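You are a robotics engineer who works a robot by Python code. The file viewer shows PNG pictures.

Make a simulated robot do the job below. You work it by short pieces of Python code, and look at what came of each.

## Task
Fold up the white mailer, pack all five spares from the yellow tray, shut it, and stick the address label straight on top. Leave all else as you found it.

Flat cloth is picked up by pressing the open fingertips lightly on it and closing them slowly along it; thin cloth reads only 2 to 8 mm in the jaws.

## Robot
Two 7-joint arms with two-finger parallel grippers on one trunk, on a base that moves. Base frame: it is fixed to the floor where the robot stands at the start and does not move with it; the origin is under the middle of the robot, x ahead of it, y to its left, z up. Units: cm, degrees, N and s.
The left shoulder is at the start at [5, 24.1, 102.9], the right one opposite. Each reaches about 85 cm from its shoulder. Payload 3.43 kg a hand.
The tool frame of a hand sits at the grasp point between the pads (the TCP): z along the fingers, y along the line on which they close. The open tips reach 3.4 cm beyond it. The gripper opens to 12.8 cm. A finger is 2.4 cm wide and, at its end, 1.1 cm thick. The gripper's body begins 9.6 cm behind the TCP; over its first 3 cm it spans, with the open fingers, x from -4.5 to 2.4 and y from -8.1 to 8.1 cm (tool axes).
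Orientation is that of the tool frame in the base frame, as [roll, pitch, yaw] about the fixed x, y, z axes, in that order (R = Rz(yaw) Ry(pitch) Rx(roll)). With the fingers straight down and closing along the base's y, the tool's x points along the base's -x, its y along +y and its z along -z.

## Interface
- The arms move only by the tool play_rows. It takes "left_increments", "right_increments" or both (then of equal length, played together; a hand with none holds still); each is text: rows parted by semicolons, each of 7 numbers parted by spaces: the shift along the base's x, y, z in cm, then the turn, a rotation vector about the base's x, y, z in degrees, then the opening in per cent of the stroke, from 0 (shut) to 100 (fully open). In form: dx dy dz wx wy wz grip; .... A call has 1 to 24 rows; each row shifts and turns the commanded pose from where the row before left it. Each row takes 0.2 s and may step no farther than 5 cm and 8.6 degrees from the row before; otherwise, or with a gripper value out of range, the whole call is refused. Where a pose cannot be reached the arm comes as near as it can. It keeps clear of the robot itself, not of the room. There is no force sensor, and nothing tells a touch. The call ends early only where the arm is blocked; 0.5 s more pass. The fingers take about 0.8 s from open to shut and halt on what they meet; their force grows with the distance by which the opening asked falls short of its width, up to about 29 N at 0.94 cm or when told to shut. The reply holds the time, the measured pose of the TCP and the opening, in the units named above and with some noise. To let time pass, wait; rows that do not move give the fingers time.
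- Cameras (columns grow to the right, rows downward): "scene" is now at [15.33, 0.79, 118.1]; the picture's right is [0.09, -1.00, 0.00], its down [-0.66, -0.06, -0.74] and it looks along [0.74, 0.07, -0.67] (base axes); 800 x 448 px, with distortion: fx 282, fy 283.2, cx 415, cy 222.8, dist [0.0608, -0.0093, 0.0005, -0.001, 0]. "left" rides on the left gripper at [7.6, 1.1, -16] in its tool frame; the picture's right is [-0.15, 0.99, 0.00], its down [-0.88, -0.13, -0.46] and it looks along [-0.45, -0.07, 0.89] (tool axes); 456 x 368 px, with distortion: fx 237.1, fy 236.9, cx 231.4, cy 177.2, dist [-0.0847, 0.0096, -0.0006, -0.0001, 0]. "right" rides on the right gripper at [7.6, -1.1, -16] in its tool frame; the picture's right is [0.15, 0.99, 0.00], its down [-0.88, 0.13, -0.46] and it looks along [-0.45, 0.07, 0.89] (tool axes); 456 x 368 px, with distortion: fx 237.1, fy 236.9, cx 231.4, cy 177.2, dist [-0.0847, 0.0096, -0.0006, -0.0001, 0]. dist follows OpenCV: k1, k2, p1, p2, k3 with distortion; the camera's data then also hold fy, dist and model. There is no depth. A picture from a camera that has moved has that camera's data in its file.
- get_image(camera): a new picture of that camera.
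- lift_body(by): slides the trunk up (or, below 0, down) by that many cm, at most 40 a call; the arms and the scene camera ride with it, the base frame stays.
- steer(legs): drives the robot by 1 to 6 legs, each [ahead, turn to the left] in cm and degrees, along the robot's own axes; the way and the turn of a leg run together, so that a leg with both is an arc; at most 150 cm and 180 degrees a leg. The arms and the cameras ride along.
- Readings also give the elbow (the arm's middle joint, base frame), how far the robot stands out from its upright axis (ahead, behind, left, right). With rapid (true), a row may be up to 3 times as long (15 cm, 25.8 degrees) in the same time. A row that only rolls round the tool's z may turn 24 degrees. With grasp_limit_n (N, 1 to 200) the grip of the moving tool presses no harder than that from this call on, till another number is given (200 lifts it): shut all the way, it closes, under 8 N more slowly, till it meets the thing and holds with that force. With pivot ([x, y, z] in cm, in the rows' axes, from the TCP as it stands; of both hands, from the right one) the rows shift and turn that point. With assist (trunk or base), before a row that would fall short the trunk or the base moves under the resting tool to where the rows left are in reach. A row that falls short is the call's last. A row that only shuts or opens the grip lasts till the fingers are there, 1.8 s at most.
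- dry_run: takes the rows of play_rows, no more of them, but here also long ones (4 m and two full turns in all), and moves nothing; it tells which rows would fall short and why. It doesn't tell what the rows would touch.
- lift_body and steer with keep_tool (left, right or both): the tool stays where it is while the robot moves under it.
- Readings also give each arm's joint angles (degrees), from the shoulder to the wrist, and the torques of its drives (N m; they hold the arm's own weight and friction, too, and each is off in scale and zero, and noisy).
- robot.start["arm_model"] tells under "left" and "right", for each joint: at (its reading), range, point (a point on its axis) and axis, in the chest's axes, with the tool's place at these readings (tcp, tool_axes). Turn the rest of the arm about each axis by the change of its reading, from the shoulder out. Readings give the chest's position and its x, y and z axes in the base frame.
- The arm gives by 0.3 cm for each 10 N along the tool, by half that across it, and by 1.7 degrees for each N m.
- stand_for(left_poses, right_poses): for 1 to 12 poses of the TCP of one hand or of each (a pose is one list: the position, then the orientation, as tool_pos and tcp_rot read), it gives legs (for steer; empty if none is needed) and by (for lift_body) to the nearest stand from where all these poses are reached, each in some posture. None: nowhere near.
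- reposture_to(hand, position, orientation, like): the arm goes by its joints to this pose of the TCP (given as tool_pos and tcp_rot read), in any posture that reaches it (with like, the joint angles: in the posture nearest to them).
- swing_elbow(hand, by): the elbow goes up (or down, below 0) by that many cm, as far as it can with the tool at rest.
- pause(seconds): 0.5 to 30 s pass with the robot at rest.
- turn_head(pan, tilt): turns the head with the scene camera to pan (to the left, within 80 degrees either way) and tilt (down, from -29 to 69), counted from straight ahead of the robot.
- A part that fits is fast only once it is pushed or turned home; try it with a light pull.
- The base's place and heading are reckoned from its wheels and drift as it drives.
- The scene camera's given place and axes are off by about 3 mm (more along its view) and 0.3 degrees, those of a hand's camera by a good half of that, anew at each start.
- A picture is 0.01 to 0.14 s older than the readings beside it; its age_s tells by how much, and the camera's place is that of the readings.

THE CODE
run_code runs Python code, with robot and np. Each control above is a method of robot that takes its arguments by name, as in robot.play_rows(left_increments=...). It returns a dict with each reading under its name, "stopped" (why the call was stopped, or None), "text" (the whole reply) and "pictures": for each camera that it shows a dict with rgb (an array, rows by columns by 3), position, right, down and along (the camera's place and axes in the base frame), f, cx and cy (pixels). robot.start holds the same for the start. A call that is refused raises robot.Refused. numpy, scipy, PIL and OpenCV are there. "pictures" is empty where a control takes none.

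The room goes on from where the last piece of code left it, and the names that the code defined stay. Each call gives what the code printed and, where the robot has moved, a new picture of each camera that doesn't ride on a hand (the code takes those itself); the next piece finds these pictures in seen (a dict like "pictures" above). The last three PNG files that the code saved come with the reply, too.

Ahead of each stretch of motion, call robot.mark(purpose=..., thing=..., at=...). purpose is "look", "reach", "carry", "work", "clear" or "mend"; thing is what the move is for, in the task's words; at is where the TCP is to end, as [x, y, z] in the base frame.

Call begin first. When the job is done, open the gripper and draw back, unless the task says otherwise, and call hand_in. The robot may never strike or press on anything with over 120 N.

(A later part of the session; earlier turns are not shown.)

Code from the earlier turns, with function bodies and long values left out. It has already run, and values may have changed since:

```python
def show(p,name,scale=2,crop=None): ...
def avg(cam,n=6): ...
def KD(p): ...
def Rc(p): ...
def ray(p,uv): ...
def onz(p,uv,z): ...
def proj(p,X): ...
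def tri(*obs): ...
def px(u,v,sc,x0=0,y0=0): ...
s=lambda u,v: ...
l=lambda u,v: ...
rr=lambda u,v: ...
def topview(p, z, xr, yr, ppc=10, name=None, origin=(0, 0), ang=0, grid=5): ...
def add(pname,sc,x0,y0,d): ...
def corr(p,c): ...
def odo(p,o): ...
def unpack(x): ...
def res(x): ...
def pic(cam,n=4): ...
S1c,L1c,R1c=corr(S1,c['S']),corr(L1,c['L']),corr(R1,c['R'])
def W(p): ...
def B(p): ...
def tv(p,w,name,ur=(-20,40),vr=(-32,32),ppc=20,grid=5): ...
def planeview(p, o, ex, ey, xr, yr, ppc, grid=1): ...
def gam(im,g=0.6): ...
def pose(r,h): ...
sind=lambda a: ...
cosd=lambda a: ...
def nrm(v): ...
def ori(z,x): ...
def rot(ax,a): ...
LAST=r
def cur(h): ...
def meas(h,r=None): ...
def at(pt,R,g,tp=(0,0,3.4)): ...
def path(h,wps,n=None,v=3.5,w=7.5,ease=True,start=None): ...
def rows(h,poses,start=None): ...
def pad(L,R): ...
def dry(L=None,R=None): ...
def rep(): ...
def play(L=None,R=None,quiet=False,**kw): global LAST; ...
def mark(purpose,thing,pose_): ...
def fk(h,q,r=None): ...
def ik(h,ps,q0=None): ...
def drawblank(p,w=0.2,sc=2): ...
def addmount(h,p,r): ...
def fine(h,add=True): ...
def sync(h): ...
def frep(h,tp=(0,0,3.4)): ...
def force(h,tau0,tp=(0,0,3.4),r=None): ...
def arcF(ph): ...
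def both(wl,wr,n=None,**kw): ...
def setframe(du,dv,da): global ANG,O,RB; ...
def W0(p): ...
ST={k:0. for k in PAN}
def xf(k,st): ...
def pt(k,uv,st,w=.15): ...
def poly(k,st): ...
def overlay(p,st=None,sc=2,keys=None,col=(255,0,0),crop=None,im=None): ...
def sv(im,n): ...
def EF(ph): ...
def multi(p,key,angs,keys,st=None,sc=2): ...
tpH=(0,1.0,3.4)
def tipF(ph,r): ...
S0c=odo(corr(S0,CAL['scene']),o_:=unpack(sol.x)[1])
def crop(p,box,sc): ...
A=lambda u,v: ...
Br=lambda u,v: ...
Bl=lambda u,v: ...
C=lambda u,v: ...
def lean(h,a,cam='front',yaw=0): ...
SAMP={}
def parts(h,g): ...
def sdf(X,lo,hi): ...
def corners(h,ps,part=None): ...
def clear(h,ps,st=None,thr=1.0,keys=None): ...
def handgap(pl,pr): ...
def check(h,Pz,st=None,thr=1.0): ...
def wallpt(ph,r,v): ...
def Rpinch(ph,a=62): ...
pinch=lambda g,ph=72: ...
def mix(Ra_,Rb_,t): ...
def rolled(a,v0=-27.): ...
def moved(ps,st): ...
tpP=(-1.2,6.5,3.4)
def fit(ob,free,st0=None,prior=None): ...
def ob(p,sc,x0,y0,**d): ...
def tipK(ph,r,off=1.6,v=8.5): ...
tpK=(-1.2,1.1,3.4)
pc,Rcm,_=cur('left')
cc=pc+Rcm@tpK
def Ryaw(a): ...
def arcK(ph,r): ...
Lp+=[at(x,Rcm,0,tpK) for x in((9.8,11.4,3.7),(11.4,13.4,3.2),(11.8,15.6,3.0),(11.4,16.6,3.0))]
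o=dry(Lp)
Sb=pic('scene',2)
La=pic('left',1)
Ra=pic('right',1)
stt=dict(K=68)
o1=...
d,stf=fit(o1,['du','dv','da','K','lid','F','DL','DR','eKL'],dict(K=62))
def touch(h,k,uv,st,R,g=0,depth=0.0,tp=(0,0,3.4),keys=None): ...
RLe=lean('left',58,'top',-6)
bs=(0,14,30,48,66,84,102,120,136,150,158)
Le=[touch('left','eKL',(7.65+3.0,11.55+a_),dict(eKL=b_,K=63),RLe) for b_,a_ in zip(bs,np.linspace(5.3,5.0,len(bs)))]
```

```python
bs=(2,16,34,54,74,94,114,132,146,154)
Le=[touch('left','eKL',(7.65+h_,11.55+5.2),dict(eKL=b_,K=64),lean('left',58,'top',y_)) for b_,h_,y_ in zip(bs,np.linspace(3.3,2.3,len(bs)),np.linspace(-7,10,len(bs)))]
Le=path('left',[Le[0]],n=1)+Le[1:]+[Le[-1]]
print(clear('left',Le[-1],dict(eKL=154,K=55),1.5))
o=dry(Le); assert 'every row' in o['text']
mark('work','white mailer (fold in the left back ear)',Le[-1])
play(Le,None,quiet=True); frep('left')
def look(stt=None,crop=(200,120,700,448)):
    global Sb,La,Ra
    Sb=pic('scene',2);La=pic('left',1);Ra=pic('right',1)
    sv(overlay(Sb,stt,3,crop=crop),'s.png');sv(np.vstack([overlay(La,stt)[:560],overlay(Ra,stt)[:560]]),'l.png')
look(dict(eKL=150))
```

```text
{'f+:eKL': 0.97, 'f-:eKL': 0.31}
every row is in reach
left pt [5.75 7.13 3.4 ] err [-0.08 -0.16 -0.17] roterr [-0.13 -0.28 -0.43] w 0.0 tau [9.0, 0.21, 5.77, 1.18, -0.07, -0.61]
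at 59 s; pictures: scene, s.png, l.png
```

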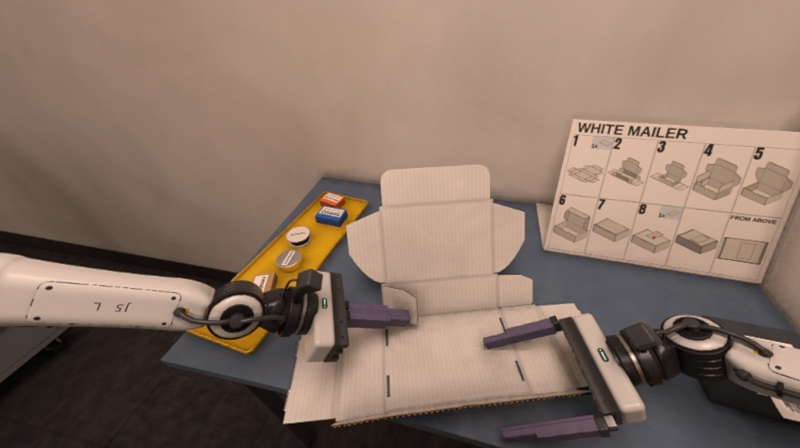

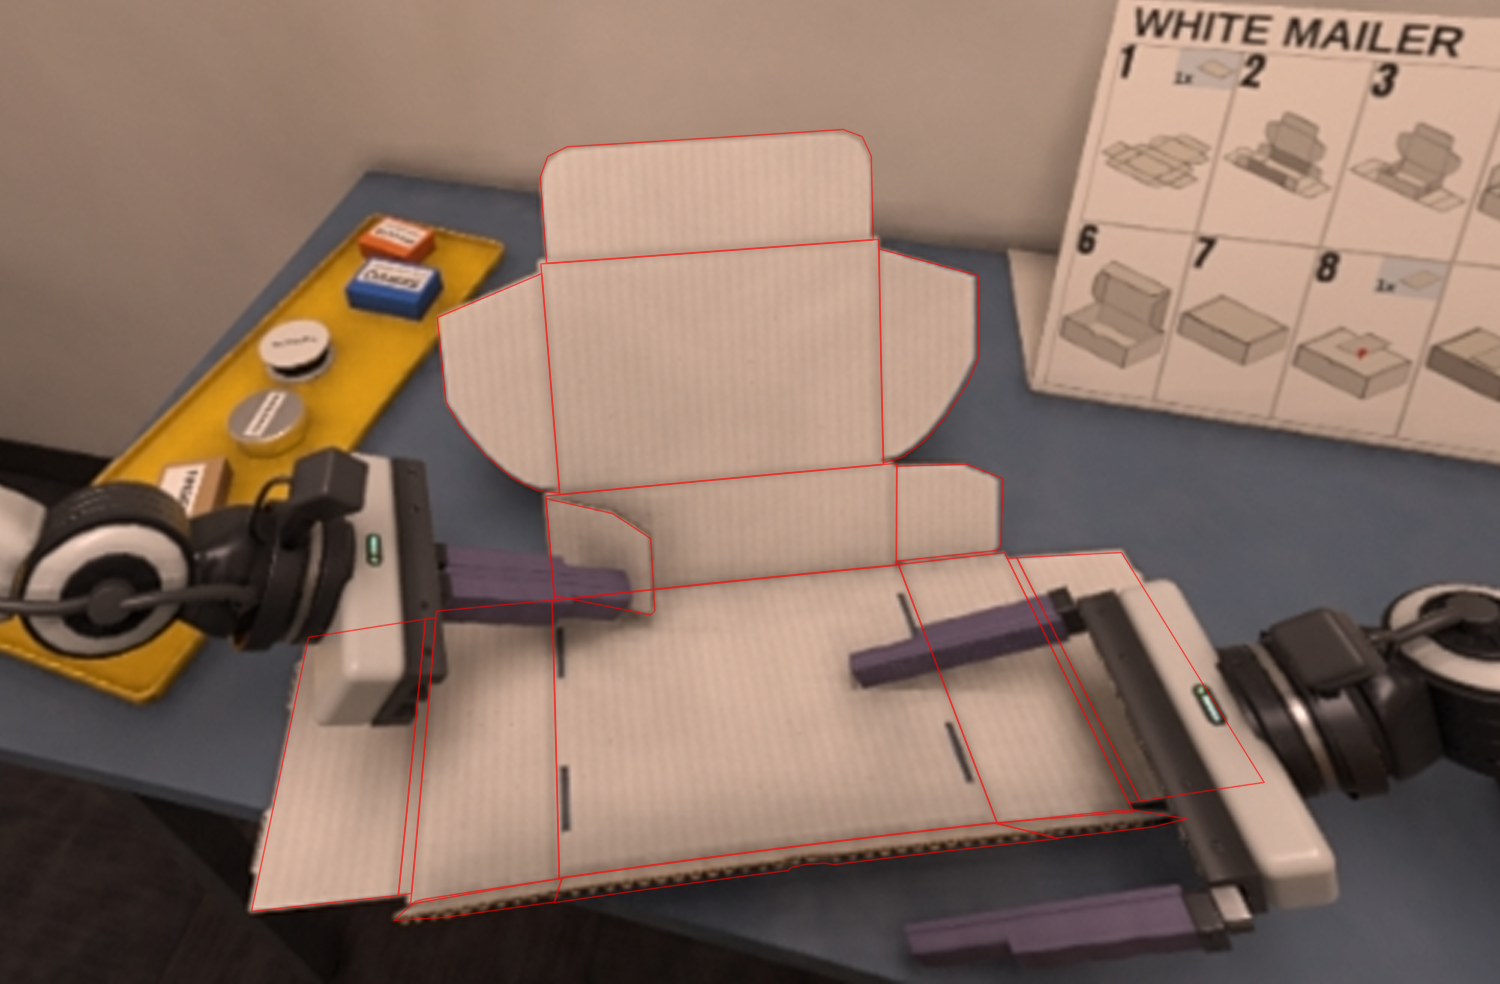

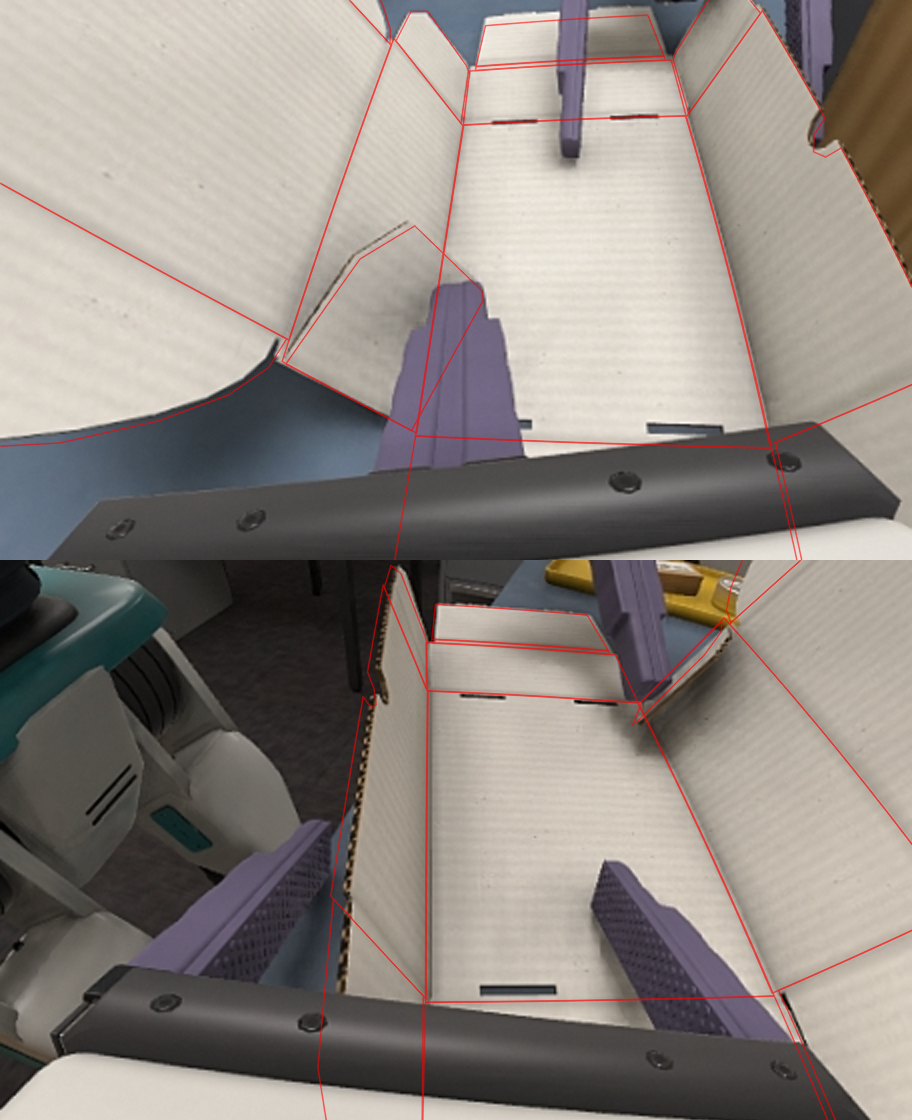

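```python
bs=(2,16,34,54,74,94,114,132,146,156)
Lf=[touch('left','eFL',(-7.65-h_,11.55+5.2),dict(eFL=b_,F=70),lean('left',58,'top',y_)) for b_,h_,y_ in zip(bs,np.linspace(3.3,2.5,len(bs)),np.linspace(5,-8,len(bs)))]
R5=lean('left',58,'top',5)
Lp=[Le[7],Le[6],Le[5]]
Lp+=path('left',[at((3.2,15.5,4.6),R5,0),at((-2.5,19.8,4.0),R5,0),at((-8.5,21.0,3.2),R5,0),at((-11.6,19.0,2.7),R5,0),(Lf[0][0]+[-.4,0,0],R5,0)],start=Lp[-1],v=3.2,ease=False)
check('left',Lp[3:],dict(eKL=76),.8)
for b_,ps in zip(bs,Lf): print(b_,ps[0]+ps[1][:,2]*3.4,clear('left',ps,dict(eKL=76,eFL=b_),.8))
o=dry(Lp+Lf); assert 'every row' in o['text']
mark('reach','white mailer (left front ear)',Lp[-1])
play(Lp,None,quiet=True); frep('left')
look(dict(eKL=76))
```

```text
left 0 {'f+:eKL': 0.7}
left 7 {'f-:eFL': 0.03}
2 [-10.38  16.81   2.64] {'f-:eFL': -0.07}
16 [-8.89 17.    3.09] {'f-:eFL': 0.02}
34 [-7.27 16.78  3.58] {'f+:eFL': 0.75, 'f-:eFL': -0.03}
54 [-5.55 15.81  4.11] {'f+:eFL': 0.64, 'f-:eFL': 0.08}
74 [-4.24 14.03  4.49] {'f+:eFL': 0.24, 'f-:eFL': 0.06}
94 [-3.7  11.99  4.6 ] {'f+:eFL': 0.1, 'f-:eFL': 0.12}
114 [-3.79 10.24  4.47] {'f+:eFL': 0.13, 'f-:eFL': 0.39}
132 [-4.28  8.85  4.2 ] {'f+:eFL': 0.2, 'f-:eFL': 0.75}
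146 [-4.99  7.82  3.84] {'f+:eFL': 0.18}
156 [-5.62  7.22  3.52] {'f+:eFL': 0.15}
every row is in reach
left pt [-10.73  16.43   2.37] err [ 0.05 -0.38 -0.27] roterr [-0.3  -0.28 -0.4 ] w 0.0 tau [2.96, 4.84, 2.92, 3.81, -0.13, -0.04]
at 62 s; pictures: scene, s.png, l.png
```

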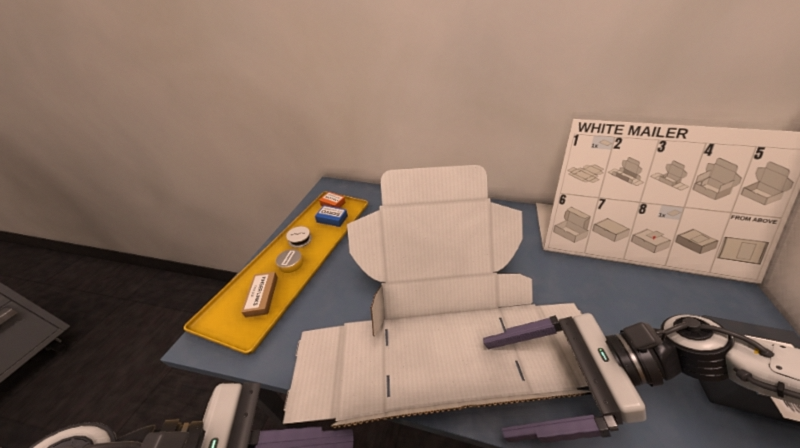

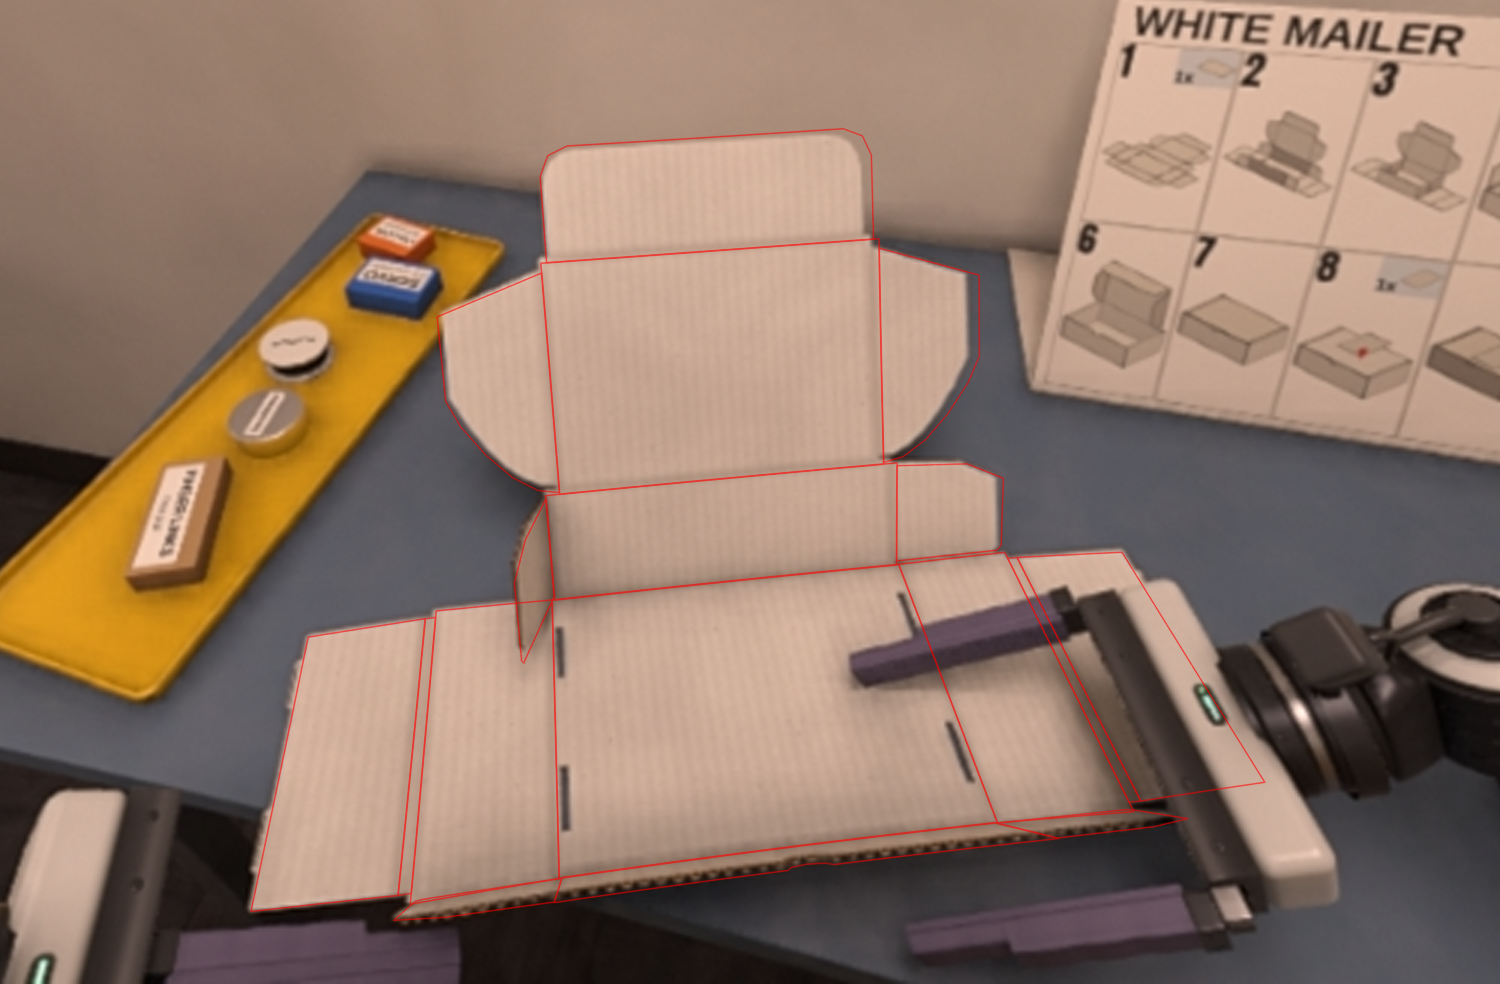

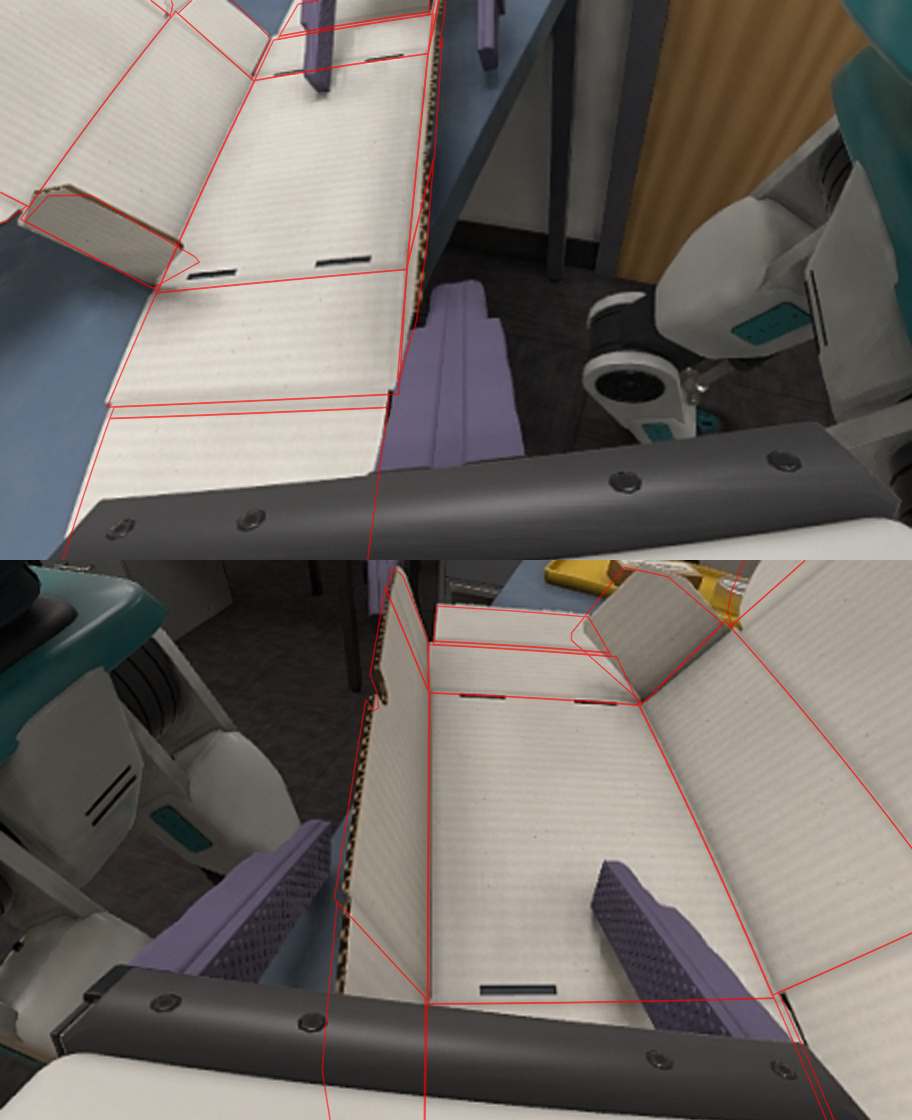

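```python
ST['eKL']=75; ST['K']=58.5
def edgeu(v):
    a,b=B(W0([-17.2+.13*-20,-20,0])),B(W0([-17.2+.13*30,30,0])); return a[0]+(v-a[1])*(b[0]-a[0])/(b[1]-a[1])
print([round(edgeu(v),1) for v in(-27,-12,0,12,20,27,38)],'tray',[B(onz(*o_,79.3)) for o_ in(Bl(925,5),Bl(1375,50))],'chest',B(LAST['chest position']))
R12=lean('left',55,'top',10)
Lp=[Lf[7],Lf[6],Lf[5]]
Lp+=path('left',[at((-5.0,16.5,4.4),lean('left',57,'top',2),0),at((-8.5,22,3.0),R12,0),at((-10.0,25.2,-1.2),R12,0),at((-8.5,25.2,-3.4),R12,0),at((-5.2,25.2,-3.4),R12,0)],start=Lp[-1],v=3.0,ease=False)
check('left',Lp[3:],dict(eFL=78),.8)
print('body',corners('left',Lp[-1],['body'])[np.argsort(corners('left',Lp[-1],['body'])[:,2])[:4]])
o=dry(Lf+[Lf[-1]]+Lp); assert 'every row' in o['text']
mark('work','white mailer (fold in the left front ear)',Lf[-1])
play(Lf+[Lf[-1]]+Lp[:3],None,quiet=True)
mark('reach','white mailer (under the left side wall)',Lp[-1])
play(Lp[3:],None,quiet=True); frep('left')
look(dict(eFL=78))
```

```text
[np.float64(-20.4), np.float64(-15.3), np.float64(-11.1), np.float64(-7.0), np.float64(-4.2), np.float64(-1.8), np.float64(1.9)] tray [array([ 3.87, 34.85,  1.3 ]), array([ 9.79, 47.86,  1.3 ])] chest [-37.13  11.36  36.78]
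left 4 {'tiplow': 0.16}
left 5 {'bodylow': 2.38, 'tiplow': -2.38}
left 6 {'f-:IL': 0.76, 'bodylow': 0.37, 'tiplow': -4.38}
left 7 {'f+:IL': 0.45, 'f-:IL': 0.55, 'bodylow': 0.37, 'tiplow': -4.38}
body [[ -0.8   39.41   0.37]
 [-14.19  37.05   0.37]
 [ -1.23  41.83   2.09]
 [-14.62  39.47   2.09]]
every row is in reach
left pt [-5.33 24.83 -3.37] err [-0.13 -0.37  0.03] roterr [-0.06 -0.01 -0.64] w 0.0 tau [3.6, 1.59, 3.19, 2.46, 0.01, 0.71]
at 68 s; pictures: scene, s.png, l.png
```

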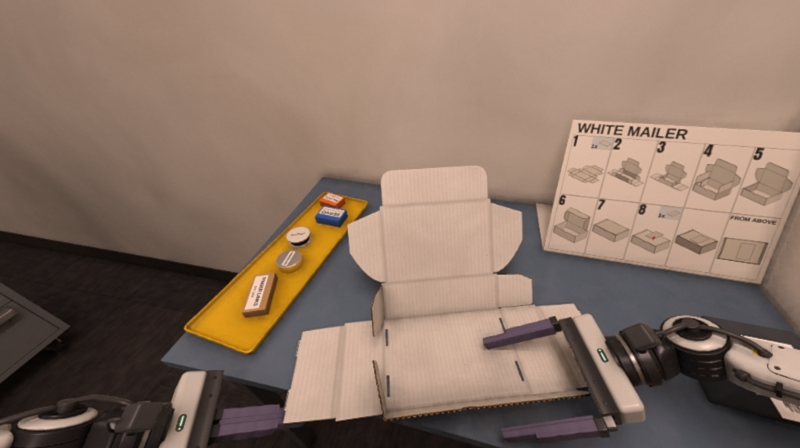

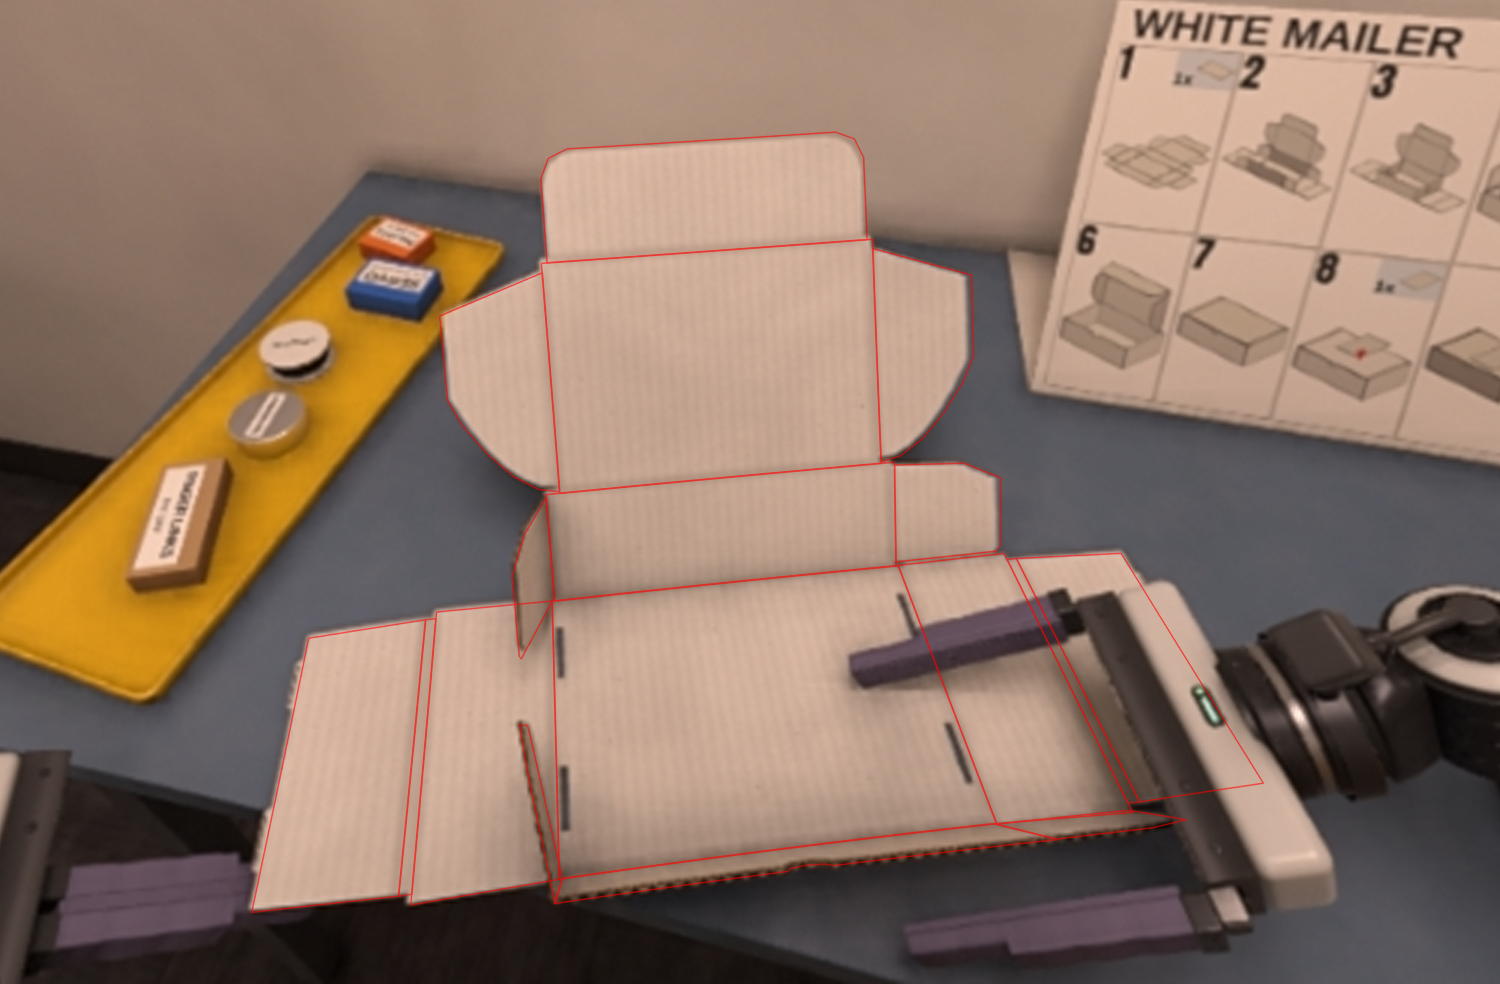

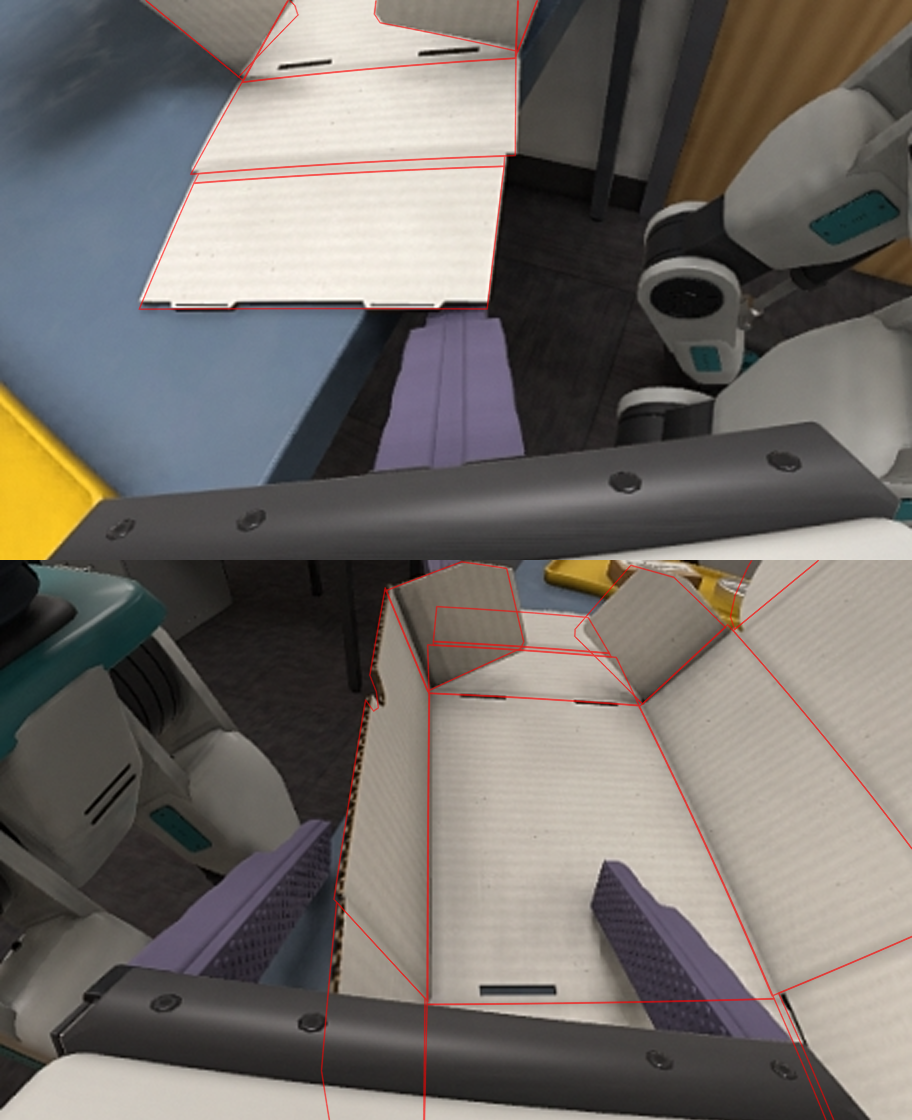

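```python
ST['eFL']=78
ss=(4,14,26,40,54,68,82,93,98)
Ls=[touch('left','IL',(u_,24.6),dict(SL=s_,PL=min(5,s_/3),IL=min(5,s_/3)),R12,depth=0) for s_,u_ in zip(ss,np.linspace(-5.2,-4,len(ss)))]
for s_,ps in zip(ss,Ls): print(s_,ps[0]+ps[1][:,2]*3.4,clear('left',ps,dict(SL=s_,PL=min(5,s_/3),IL=min(5,s_/3)),.8),handgap(ps,cur('right')))
Ls=path('left',[Ls[0]],ease=False)+Ls[1:]+[Ls[-1]]
o=dry(Ls); assert 'every row' in o['text']
mark('work','white mailer (fold up the left side wall)',Ls[-1])
play(Ls,None,quiet=True); frep('left');frep('right',tpP)
look(dict(SL=96,PL=5,IL=5,eFL=105,eKL=105))
```

```text
4 [-5.2  24.89 -1.69] {'f+:IL': 0.06, 'f-:IL': 0.16, 'bodylow': 2.08, 'tiplow': -2.67} 29.2
14 [-5.05 24.75  2.19] {'f+:IL': 0.06, 'f-:IL': 0.16} 29.0
26 [-4.9  23.71  5.34] {'f+:IL': 0.07, 'f-:IL': 0.18} 28.3
40 [-4.75 22.03  8.14] {'f+:IL': 0.04, 'f-:IL': 0.21} 27.3
54 [-4.6  19.67 10.46] {'f+:IL': 0.07, 'f-:IL': 0.17} 25.9
68 [-4.45 16.86 12.09] {'f+:IL': 0.07, 'f-:IL': 0.24} 24.1
82 [-4.3  13.41 12.97] {'f+:IL': 0.04, 'f-:IL': 0.19} 21.8
93 [-4.15 10.89 13.05] {'f+:IL': 0.07, 'f-:IL': 0.25} 19.8
98 [-4.    9.69 12.91] {'f+:IL': 0.06, 'f-:IL': 0.23} 18.9
left hand would fall short: row 6, 7 (row 6: joint 4 at its end (1 is at the shoulder); short by 2.3 cm and 0.0 degrees; the last pose is in reach with the trunk moved by 5.0 cm; with assist the robot looks for a place from which the rows are in reach)
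Traceback (most recent call last):
  File "code49", line 7, in <module>
    o=dry(Ls); assert 'every row' in o['text']
                      ^^^^^^^^^^^^^^^^^^^^^^^^
AssertionError
at 68 s; pictures: scene
```

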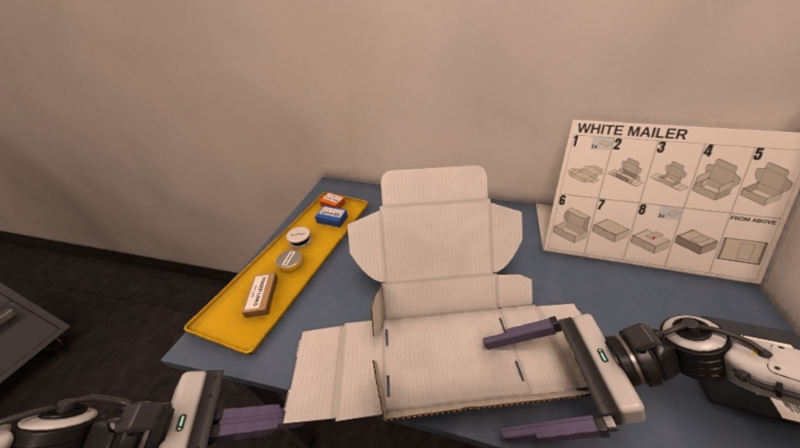

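```python
RLs=lean('left',62,'top',-4)
Ls=[touch('left','IL',(u_,24.6),dict(SL=s_,PL=min(5,s_/3),IL=min(5,s_/3)),mix(R12,RLs,t_),depth=0) for s_,u_,t_ in zip(ss,(-5.2,-4.9,-4.3,-3.7,-3.2,-3,-3,-3,-3),(0,.15,.45,.75,1,1,1,1,1))]
Ls=path('left',[Ls[0]],ease=False)+Ls[1:]+[Ls[-1]]
o=dry(Ls); assert 'every row' in o['text']
mark('work','white mailer (fold up the left side wall)',Ls[-1])
play(Ls,None,quiet=True); frep('left');frep('right',tpP)
look(dict(SL=96,PL=5,IL=5,eFL=105,eKL=105))
```

```text
every row is in reach
left pt [-3.21  9.29 12.83] err [-0.21 -0.16 -0.  ] roterr [ 0.07  0.03 -0.23] w 0.0 tau [6.52, -1.13, 5.99, 1.43, 0.27, -0.64]
right pt [ 0.36 -7.02  0.27] err [ 0.32 -0.04  1.27] roterr [ 0.59 -1.95  0.33] w 11.96 tau [2.17, 2.63, -0.99, -2.16, -1.17, -0.44]
at 71 s; pictures: scene, s.png, l.png
```

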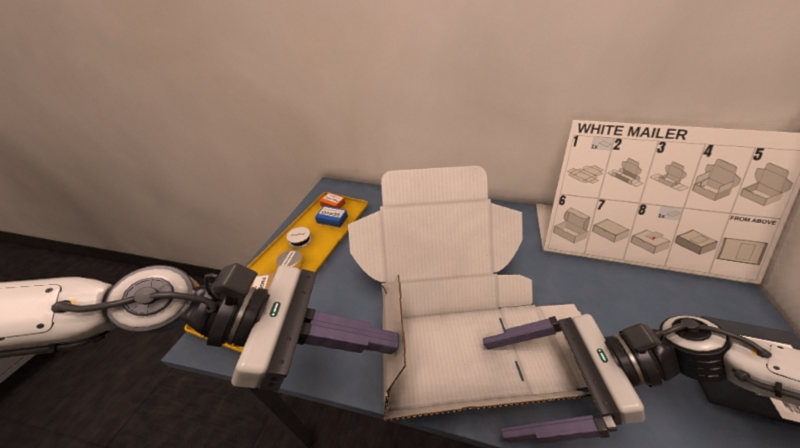

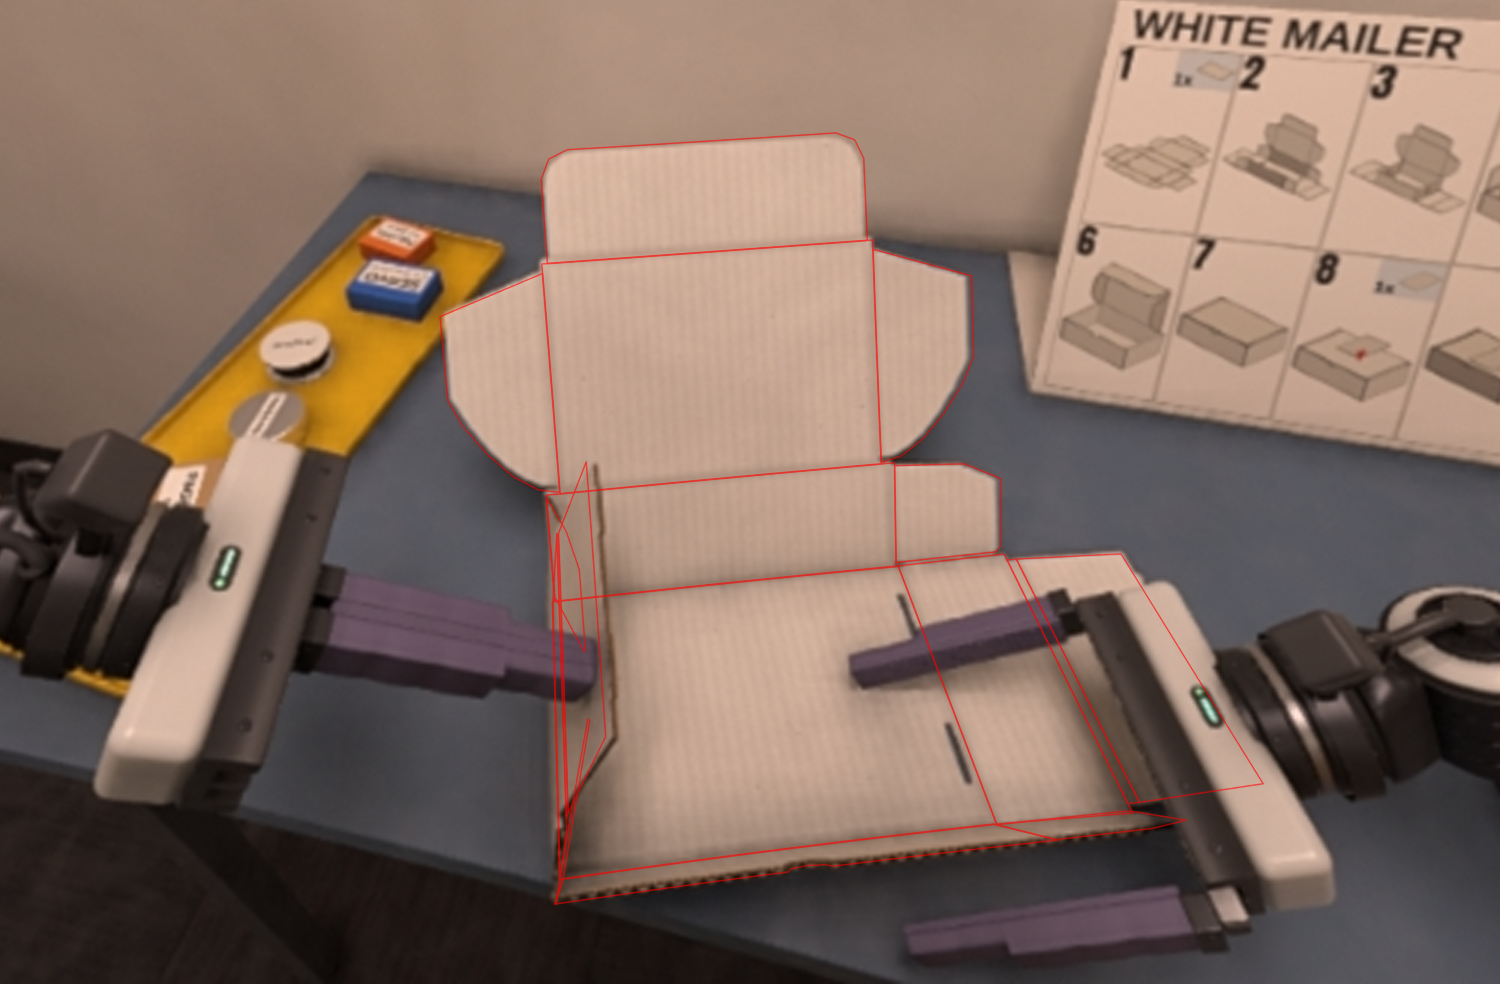

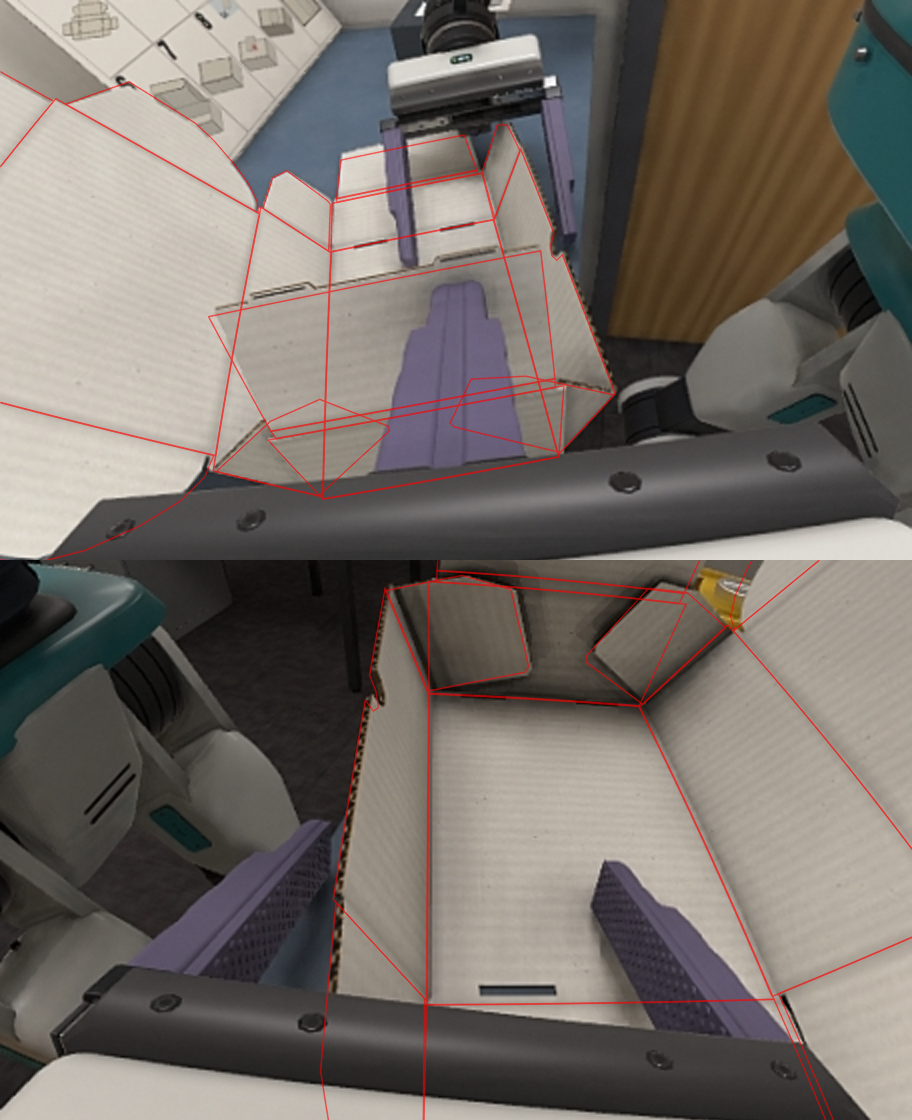

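```python
sv(crop(R1c,(10,10,120,125),9),'a.png'); sv(crop(S0c,(495,145,615,225),10),'b.png'); sv(crop(S1c,(665,300,800,440),7),'c.png')
```

```text
at 71 s; pictures: a.png, b.png, c.png
```

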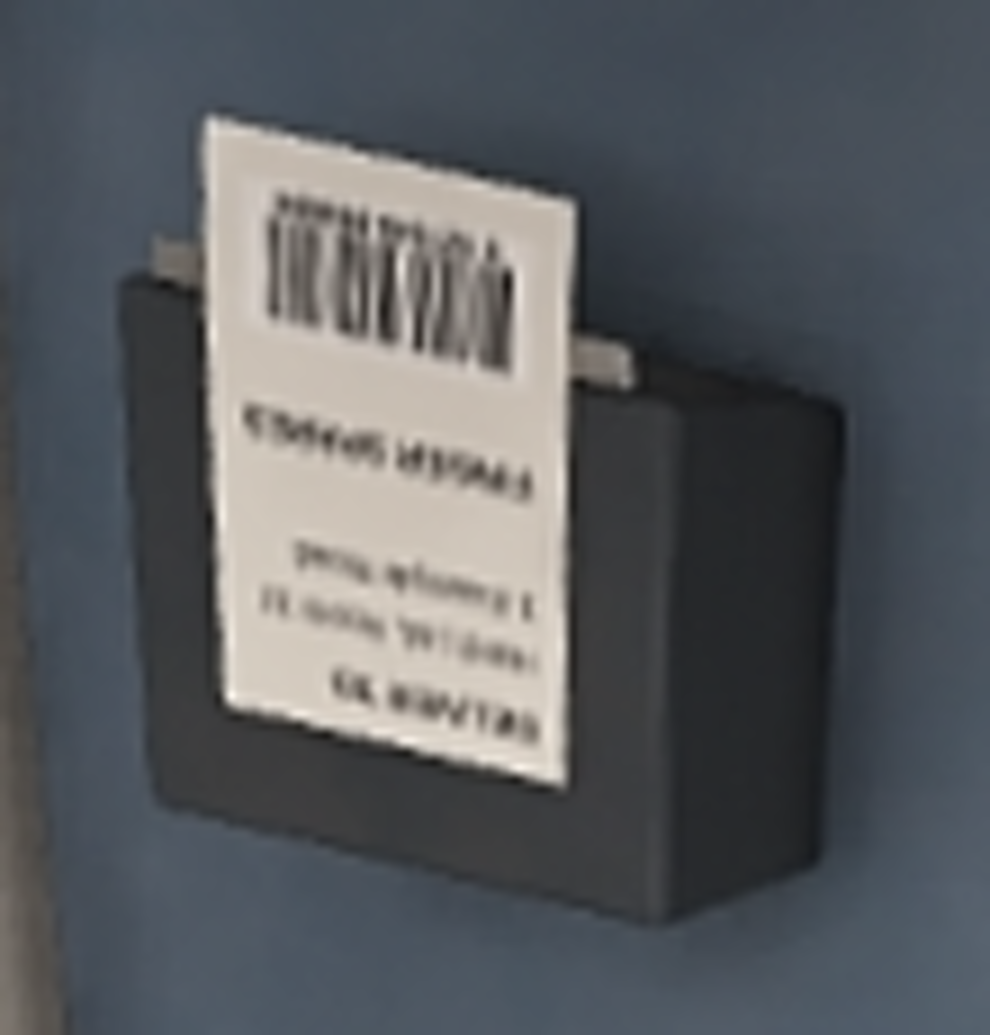

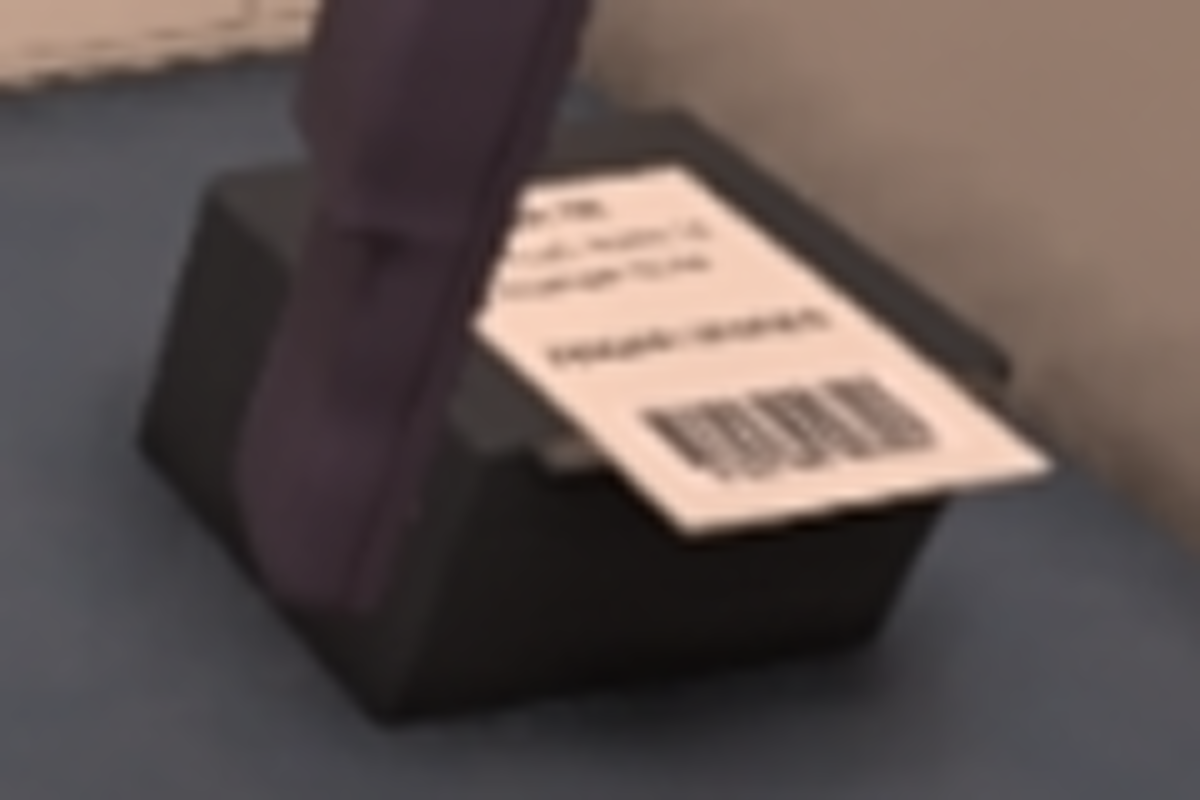

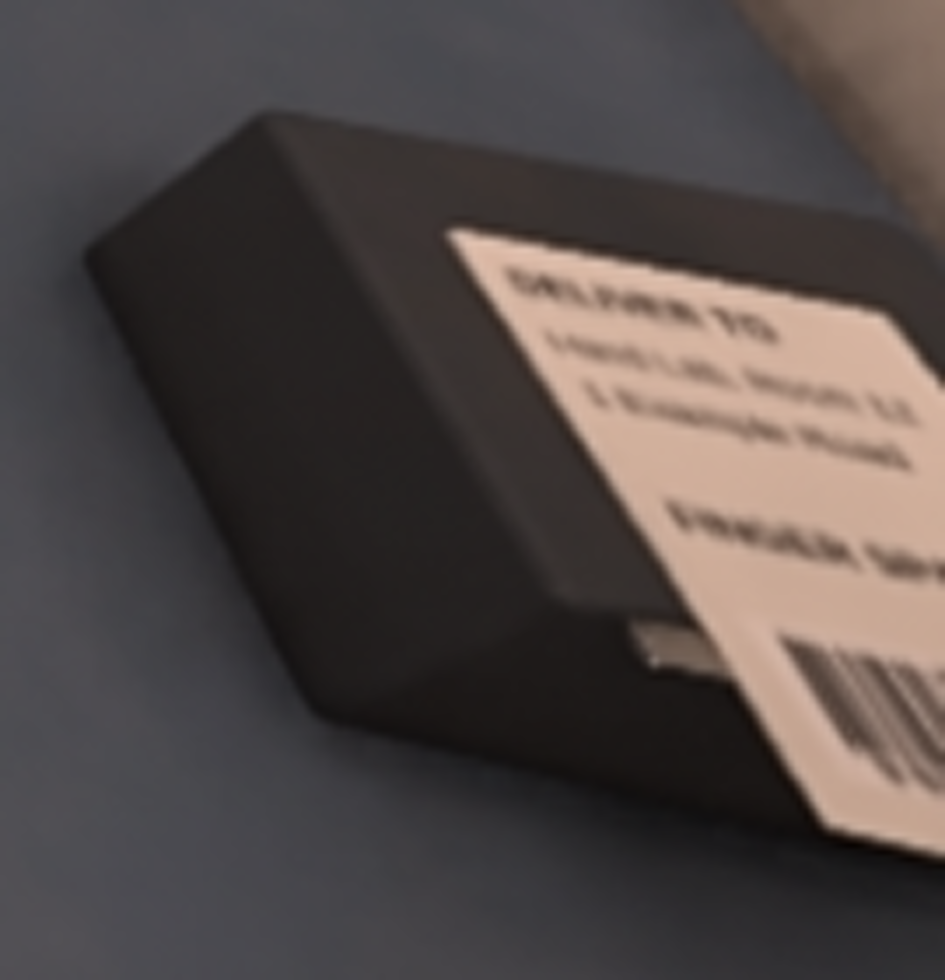

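```python
Da=lambda u,v:(R1c,px(u,v,9,10,10)); Db=lambda u,v:(S0c,px(u,v,10,495,145)); Dc=lambda u,v:(S1c,px(u,v,7,665,300))
LB={}
for nm,o_ in dict(FL=[Da(578,204),Db(684,533),Dc(824,826)],FR=[Da(204,114),Db(1056,466)],BL=[Da(567,790),Dc(444,229)],BR=[Da(226,708),Db(679,166),Dc(887,318)],dFL=[Da(678,402),Db(482,450),Dc(563,601)],dBL=[Da(665,925),Db(212,177),Dc(268,110)],dFR=[Da(120,278),Db(1012,370)],bFL=[Da(846,405),Db(385,722),Dc(320,715)]).items():
    X_,e=tri(*o_); LB[nm]=X_; print(nm,B(X_),X_,e)
print('card',B(W0([20,-26.3,0])),B(onz(S1c,(762,285),78)))
```

```text
FL [-14.72 -39.17   7.24] [ 61.15 -22.63  85.24] [0.01, 0.06, 0.04]
FR [-17.27 -46.29   7.43] [ 63.61 -29.78  85.43] [0.0, 0.0]
BL [ -3.88 -43.02   7.26] [ 72.03 -18.87  85.26] [0.0, 0.0]
BR [ -6.43 -50.14   7.4 ] [ 74.47 -26.03  85.4 ] [0.05, 0.05, 0.1]
dFL [-11.01 -38.14   7.33] [ 63.41 -19.5   85.33] [0.01, 0.04, 0.03]
dBL [ -0.85 -41.78   7.22] [ 73.62 -16.02  85.22] [0.02, 0.01, 0.01]
dFR [-14.71 -49.45   7.03] [ 67.58 -30.65  85.03] [0.09, 0.09]
bFL [-10.98 -38.18   0.36] [ 63.46 -19.53  78.36] [0.05, 0.04, 0.03]
card [ 21.93 -27.74   0.  ] [  7.84 -67.55   0.  ]
at 71 s; pictures: none, as the robot has not moved
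```

```python
def boxpts(c4,z0,z1,step=.8):
    a,b,d_=np.array(c4[0]),np.array(c4[1]),np.array(c4[2])
    g=np.meshgrid(np.linspace(0,1,int(np.linalg.norm(b-a)/step)+2),np.linspace(0,1,int(np.linalg.norm(d_-a)/step)+2),np.linspace(z0,z1,int((z1-z0)/step)+2))
    X_=a[:2]+g[0].reshape(-1,1)*(b-a)[:2]+g[1].reshape(-1,1)*(d_-a)[:2]; return np.c_[X_,g[2].ravel()]
ENV={'disp':boxpts([LB['dFL'],LB['dBL'],LB['dFR']],78,85.3),'label':boxpts([LB['FL'],LB['BL'],LB['FR']],85.3,85.4)}
c1,c2=W0([20,-26.3,0]),onz(S1c,(762,285),78); nb=np.array([-(c2-c1)[1],(c2-c1)[0],0]);nb/=np.linalg.norm(nb)
ENV['card']=np.array([c1+(c2-c1)*t+nb*z*.3+[0,0,z] for t in np.linspace(0,1,40) for z in np.arange(0,31,1.)])
def env(h,ps,thr=2.5):
    out={}
    for k,X_ in ENV.items():
        Y=(B(X_)-ps[0])@ps[1]; d=min(sdf(Y,*b).min() for bs in parts(h,ps[2]).values() for b in bs)
        if d<thr: out[k]=round(float(d),1)
    return out
def check(h,Pz,st=None,thr=1.0):
    for i,ps in enumerate(Pz):
        c_={**clear(h,ps,st[i] if isinstance(st,list) else st,thr),**env(h,ps)}
        if c_: print(h,i,c_)
ST.update(SL=47,PL=3,IL=3)
RLc=lean('left',20,'front'); Rl0=cur('left')[1]
Lp=path('left',[at((-3,14.5,13.2),mix(Rl0,RLc,.1),0),at((-3,18.3,14.3),mix(Rl0,RLc,.22),0),at((-2,15,16.5),mix(Rl0,RLc,.42),0),at((0,6.5,12.5),mix(Rl0,RLc,.75),0),at((.5,3.2,4),mix(Rl0,RLc,.97),0),at((.5,3,1.3),RLc,0,tpH)],w=8,v=4)
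Lp+=[at((.5,3,w),RLc,0,tpH) for w in(.3,-.3,-.3)]
check('left',Lp); print(len(Lp),min(handgap(ps,cur('right')) for ps in Lp))
bs=(2,16,34,54,74,94,114,132,146,156)
Rf=[touch('right','eFR',(-7.65-h_,-11.55-5.2),dict(eFR=b_,F=70),lean('right',56,'top',y_)) for b_,h_,y_ in zip(bs,np.linspace(3.3,2.5,len(bs)),np.linspace(3,-8,len(bs)))]
Rr0=cur('right')[1]; R3=lean('right',54,'top',3); p0=cur('right')[0]+Rr0[:,2]*3.4; print(p0)
Rp=path('right',[at(p0+[0,-1.5,2.6],Rr0,12),at((-5.7,-15,3.0),mix(Rr0,R3,.5),12),at((-6.2,-21.3,3.2),R3,11),at((-9.5,-21.8,3.2),R3,3),at((-11.6,-20.5,3.0),R3,0),(Rf[0][0]+[-.6,-.3,0],R3,0)],v=3)
check('right',Rp); check('right',Rf,[dict(eFR=b_) for b_ in bs],.03); print(len(Rp),min(handgap(Lp[-1],ps) for ps in Rf))
o=dry(Lp);o=dry(None,Rp+Rf)
```

```text
left 14 {'f+:base': 0.2, 'f-:base': 0.54, 'tiplow': 0.27}
left 15 {'f+:base': -0.36, 'f-:base': -0.02, 'tiplow': -0.33}
left 16 {'f+:base': -0.36, 'f-:base': -0.02, 'tiplow': -0.33}
17 6.9
[-6.23 -5.71  0.62]
right 0 {'f+:base': 0.49, 'body:eFR': 0.38, 'tiplow': 0.61}
right 5 {'disp': 2.4}
right 6 {'disp': 1.9}
right 7 {'disp': 2.1}
right 8 {'f+:eFR': 0.88}
right 9 {'f+:eFR': 0.22}
right 0 {'f+:eFR': -0.13}
right 1 {'f+:eFR': -0.12}
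right 2 {'f+:eFR': -0.1}
10 9.3
every row is in reach
every row is in reach
at 71 s; pictures: scene
```

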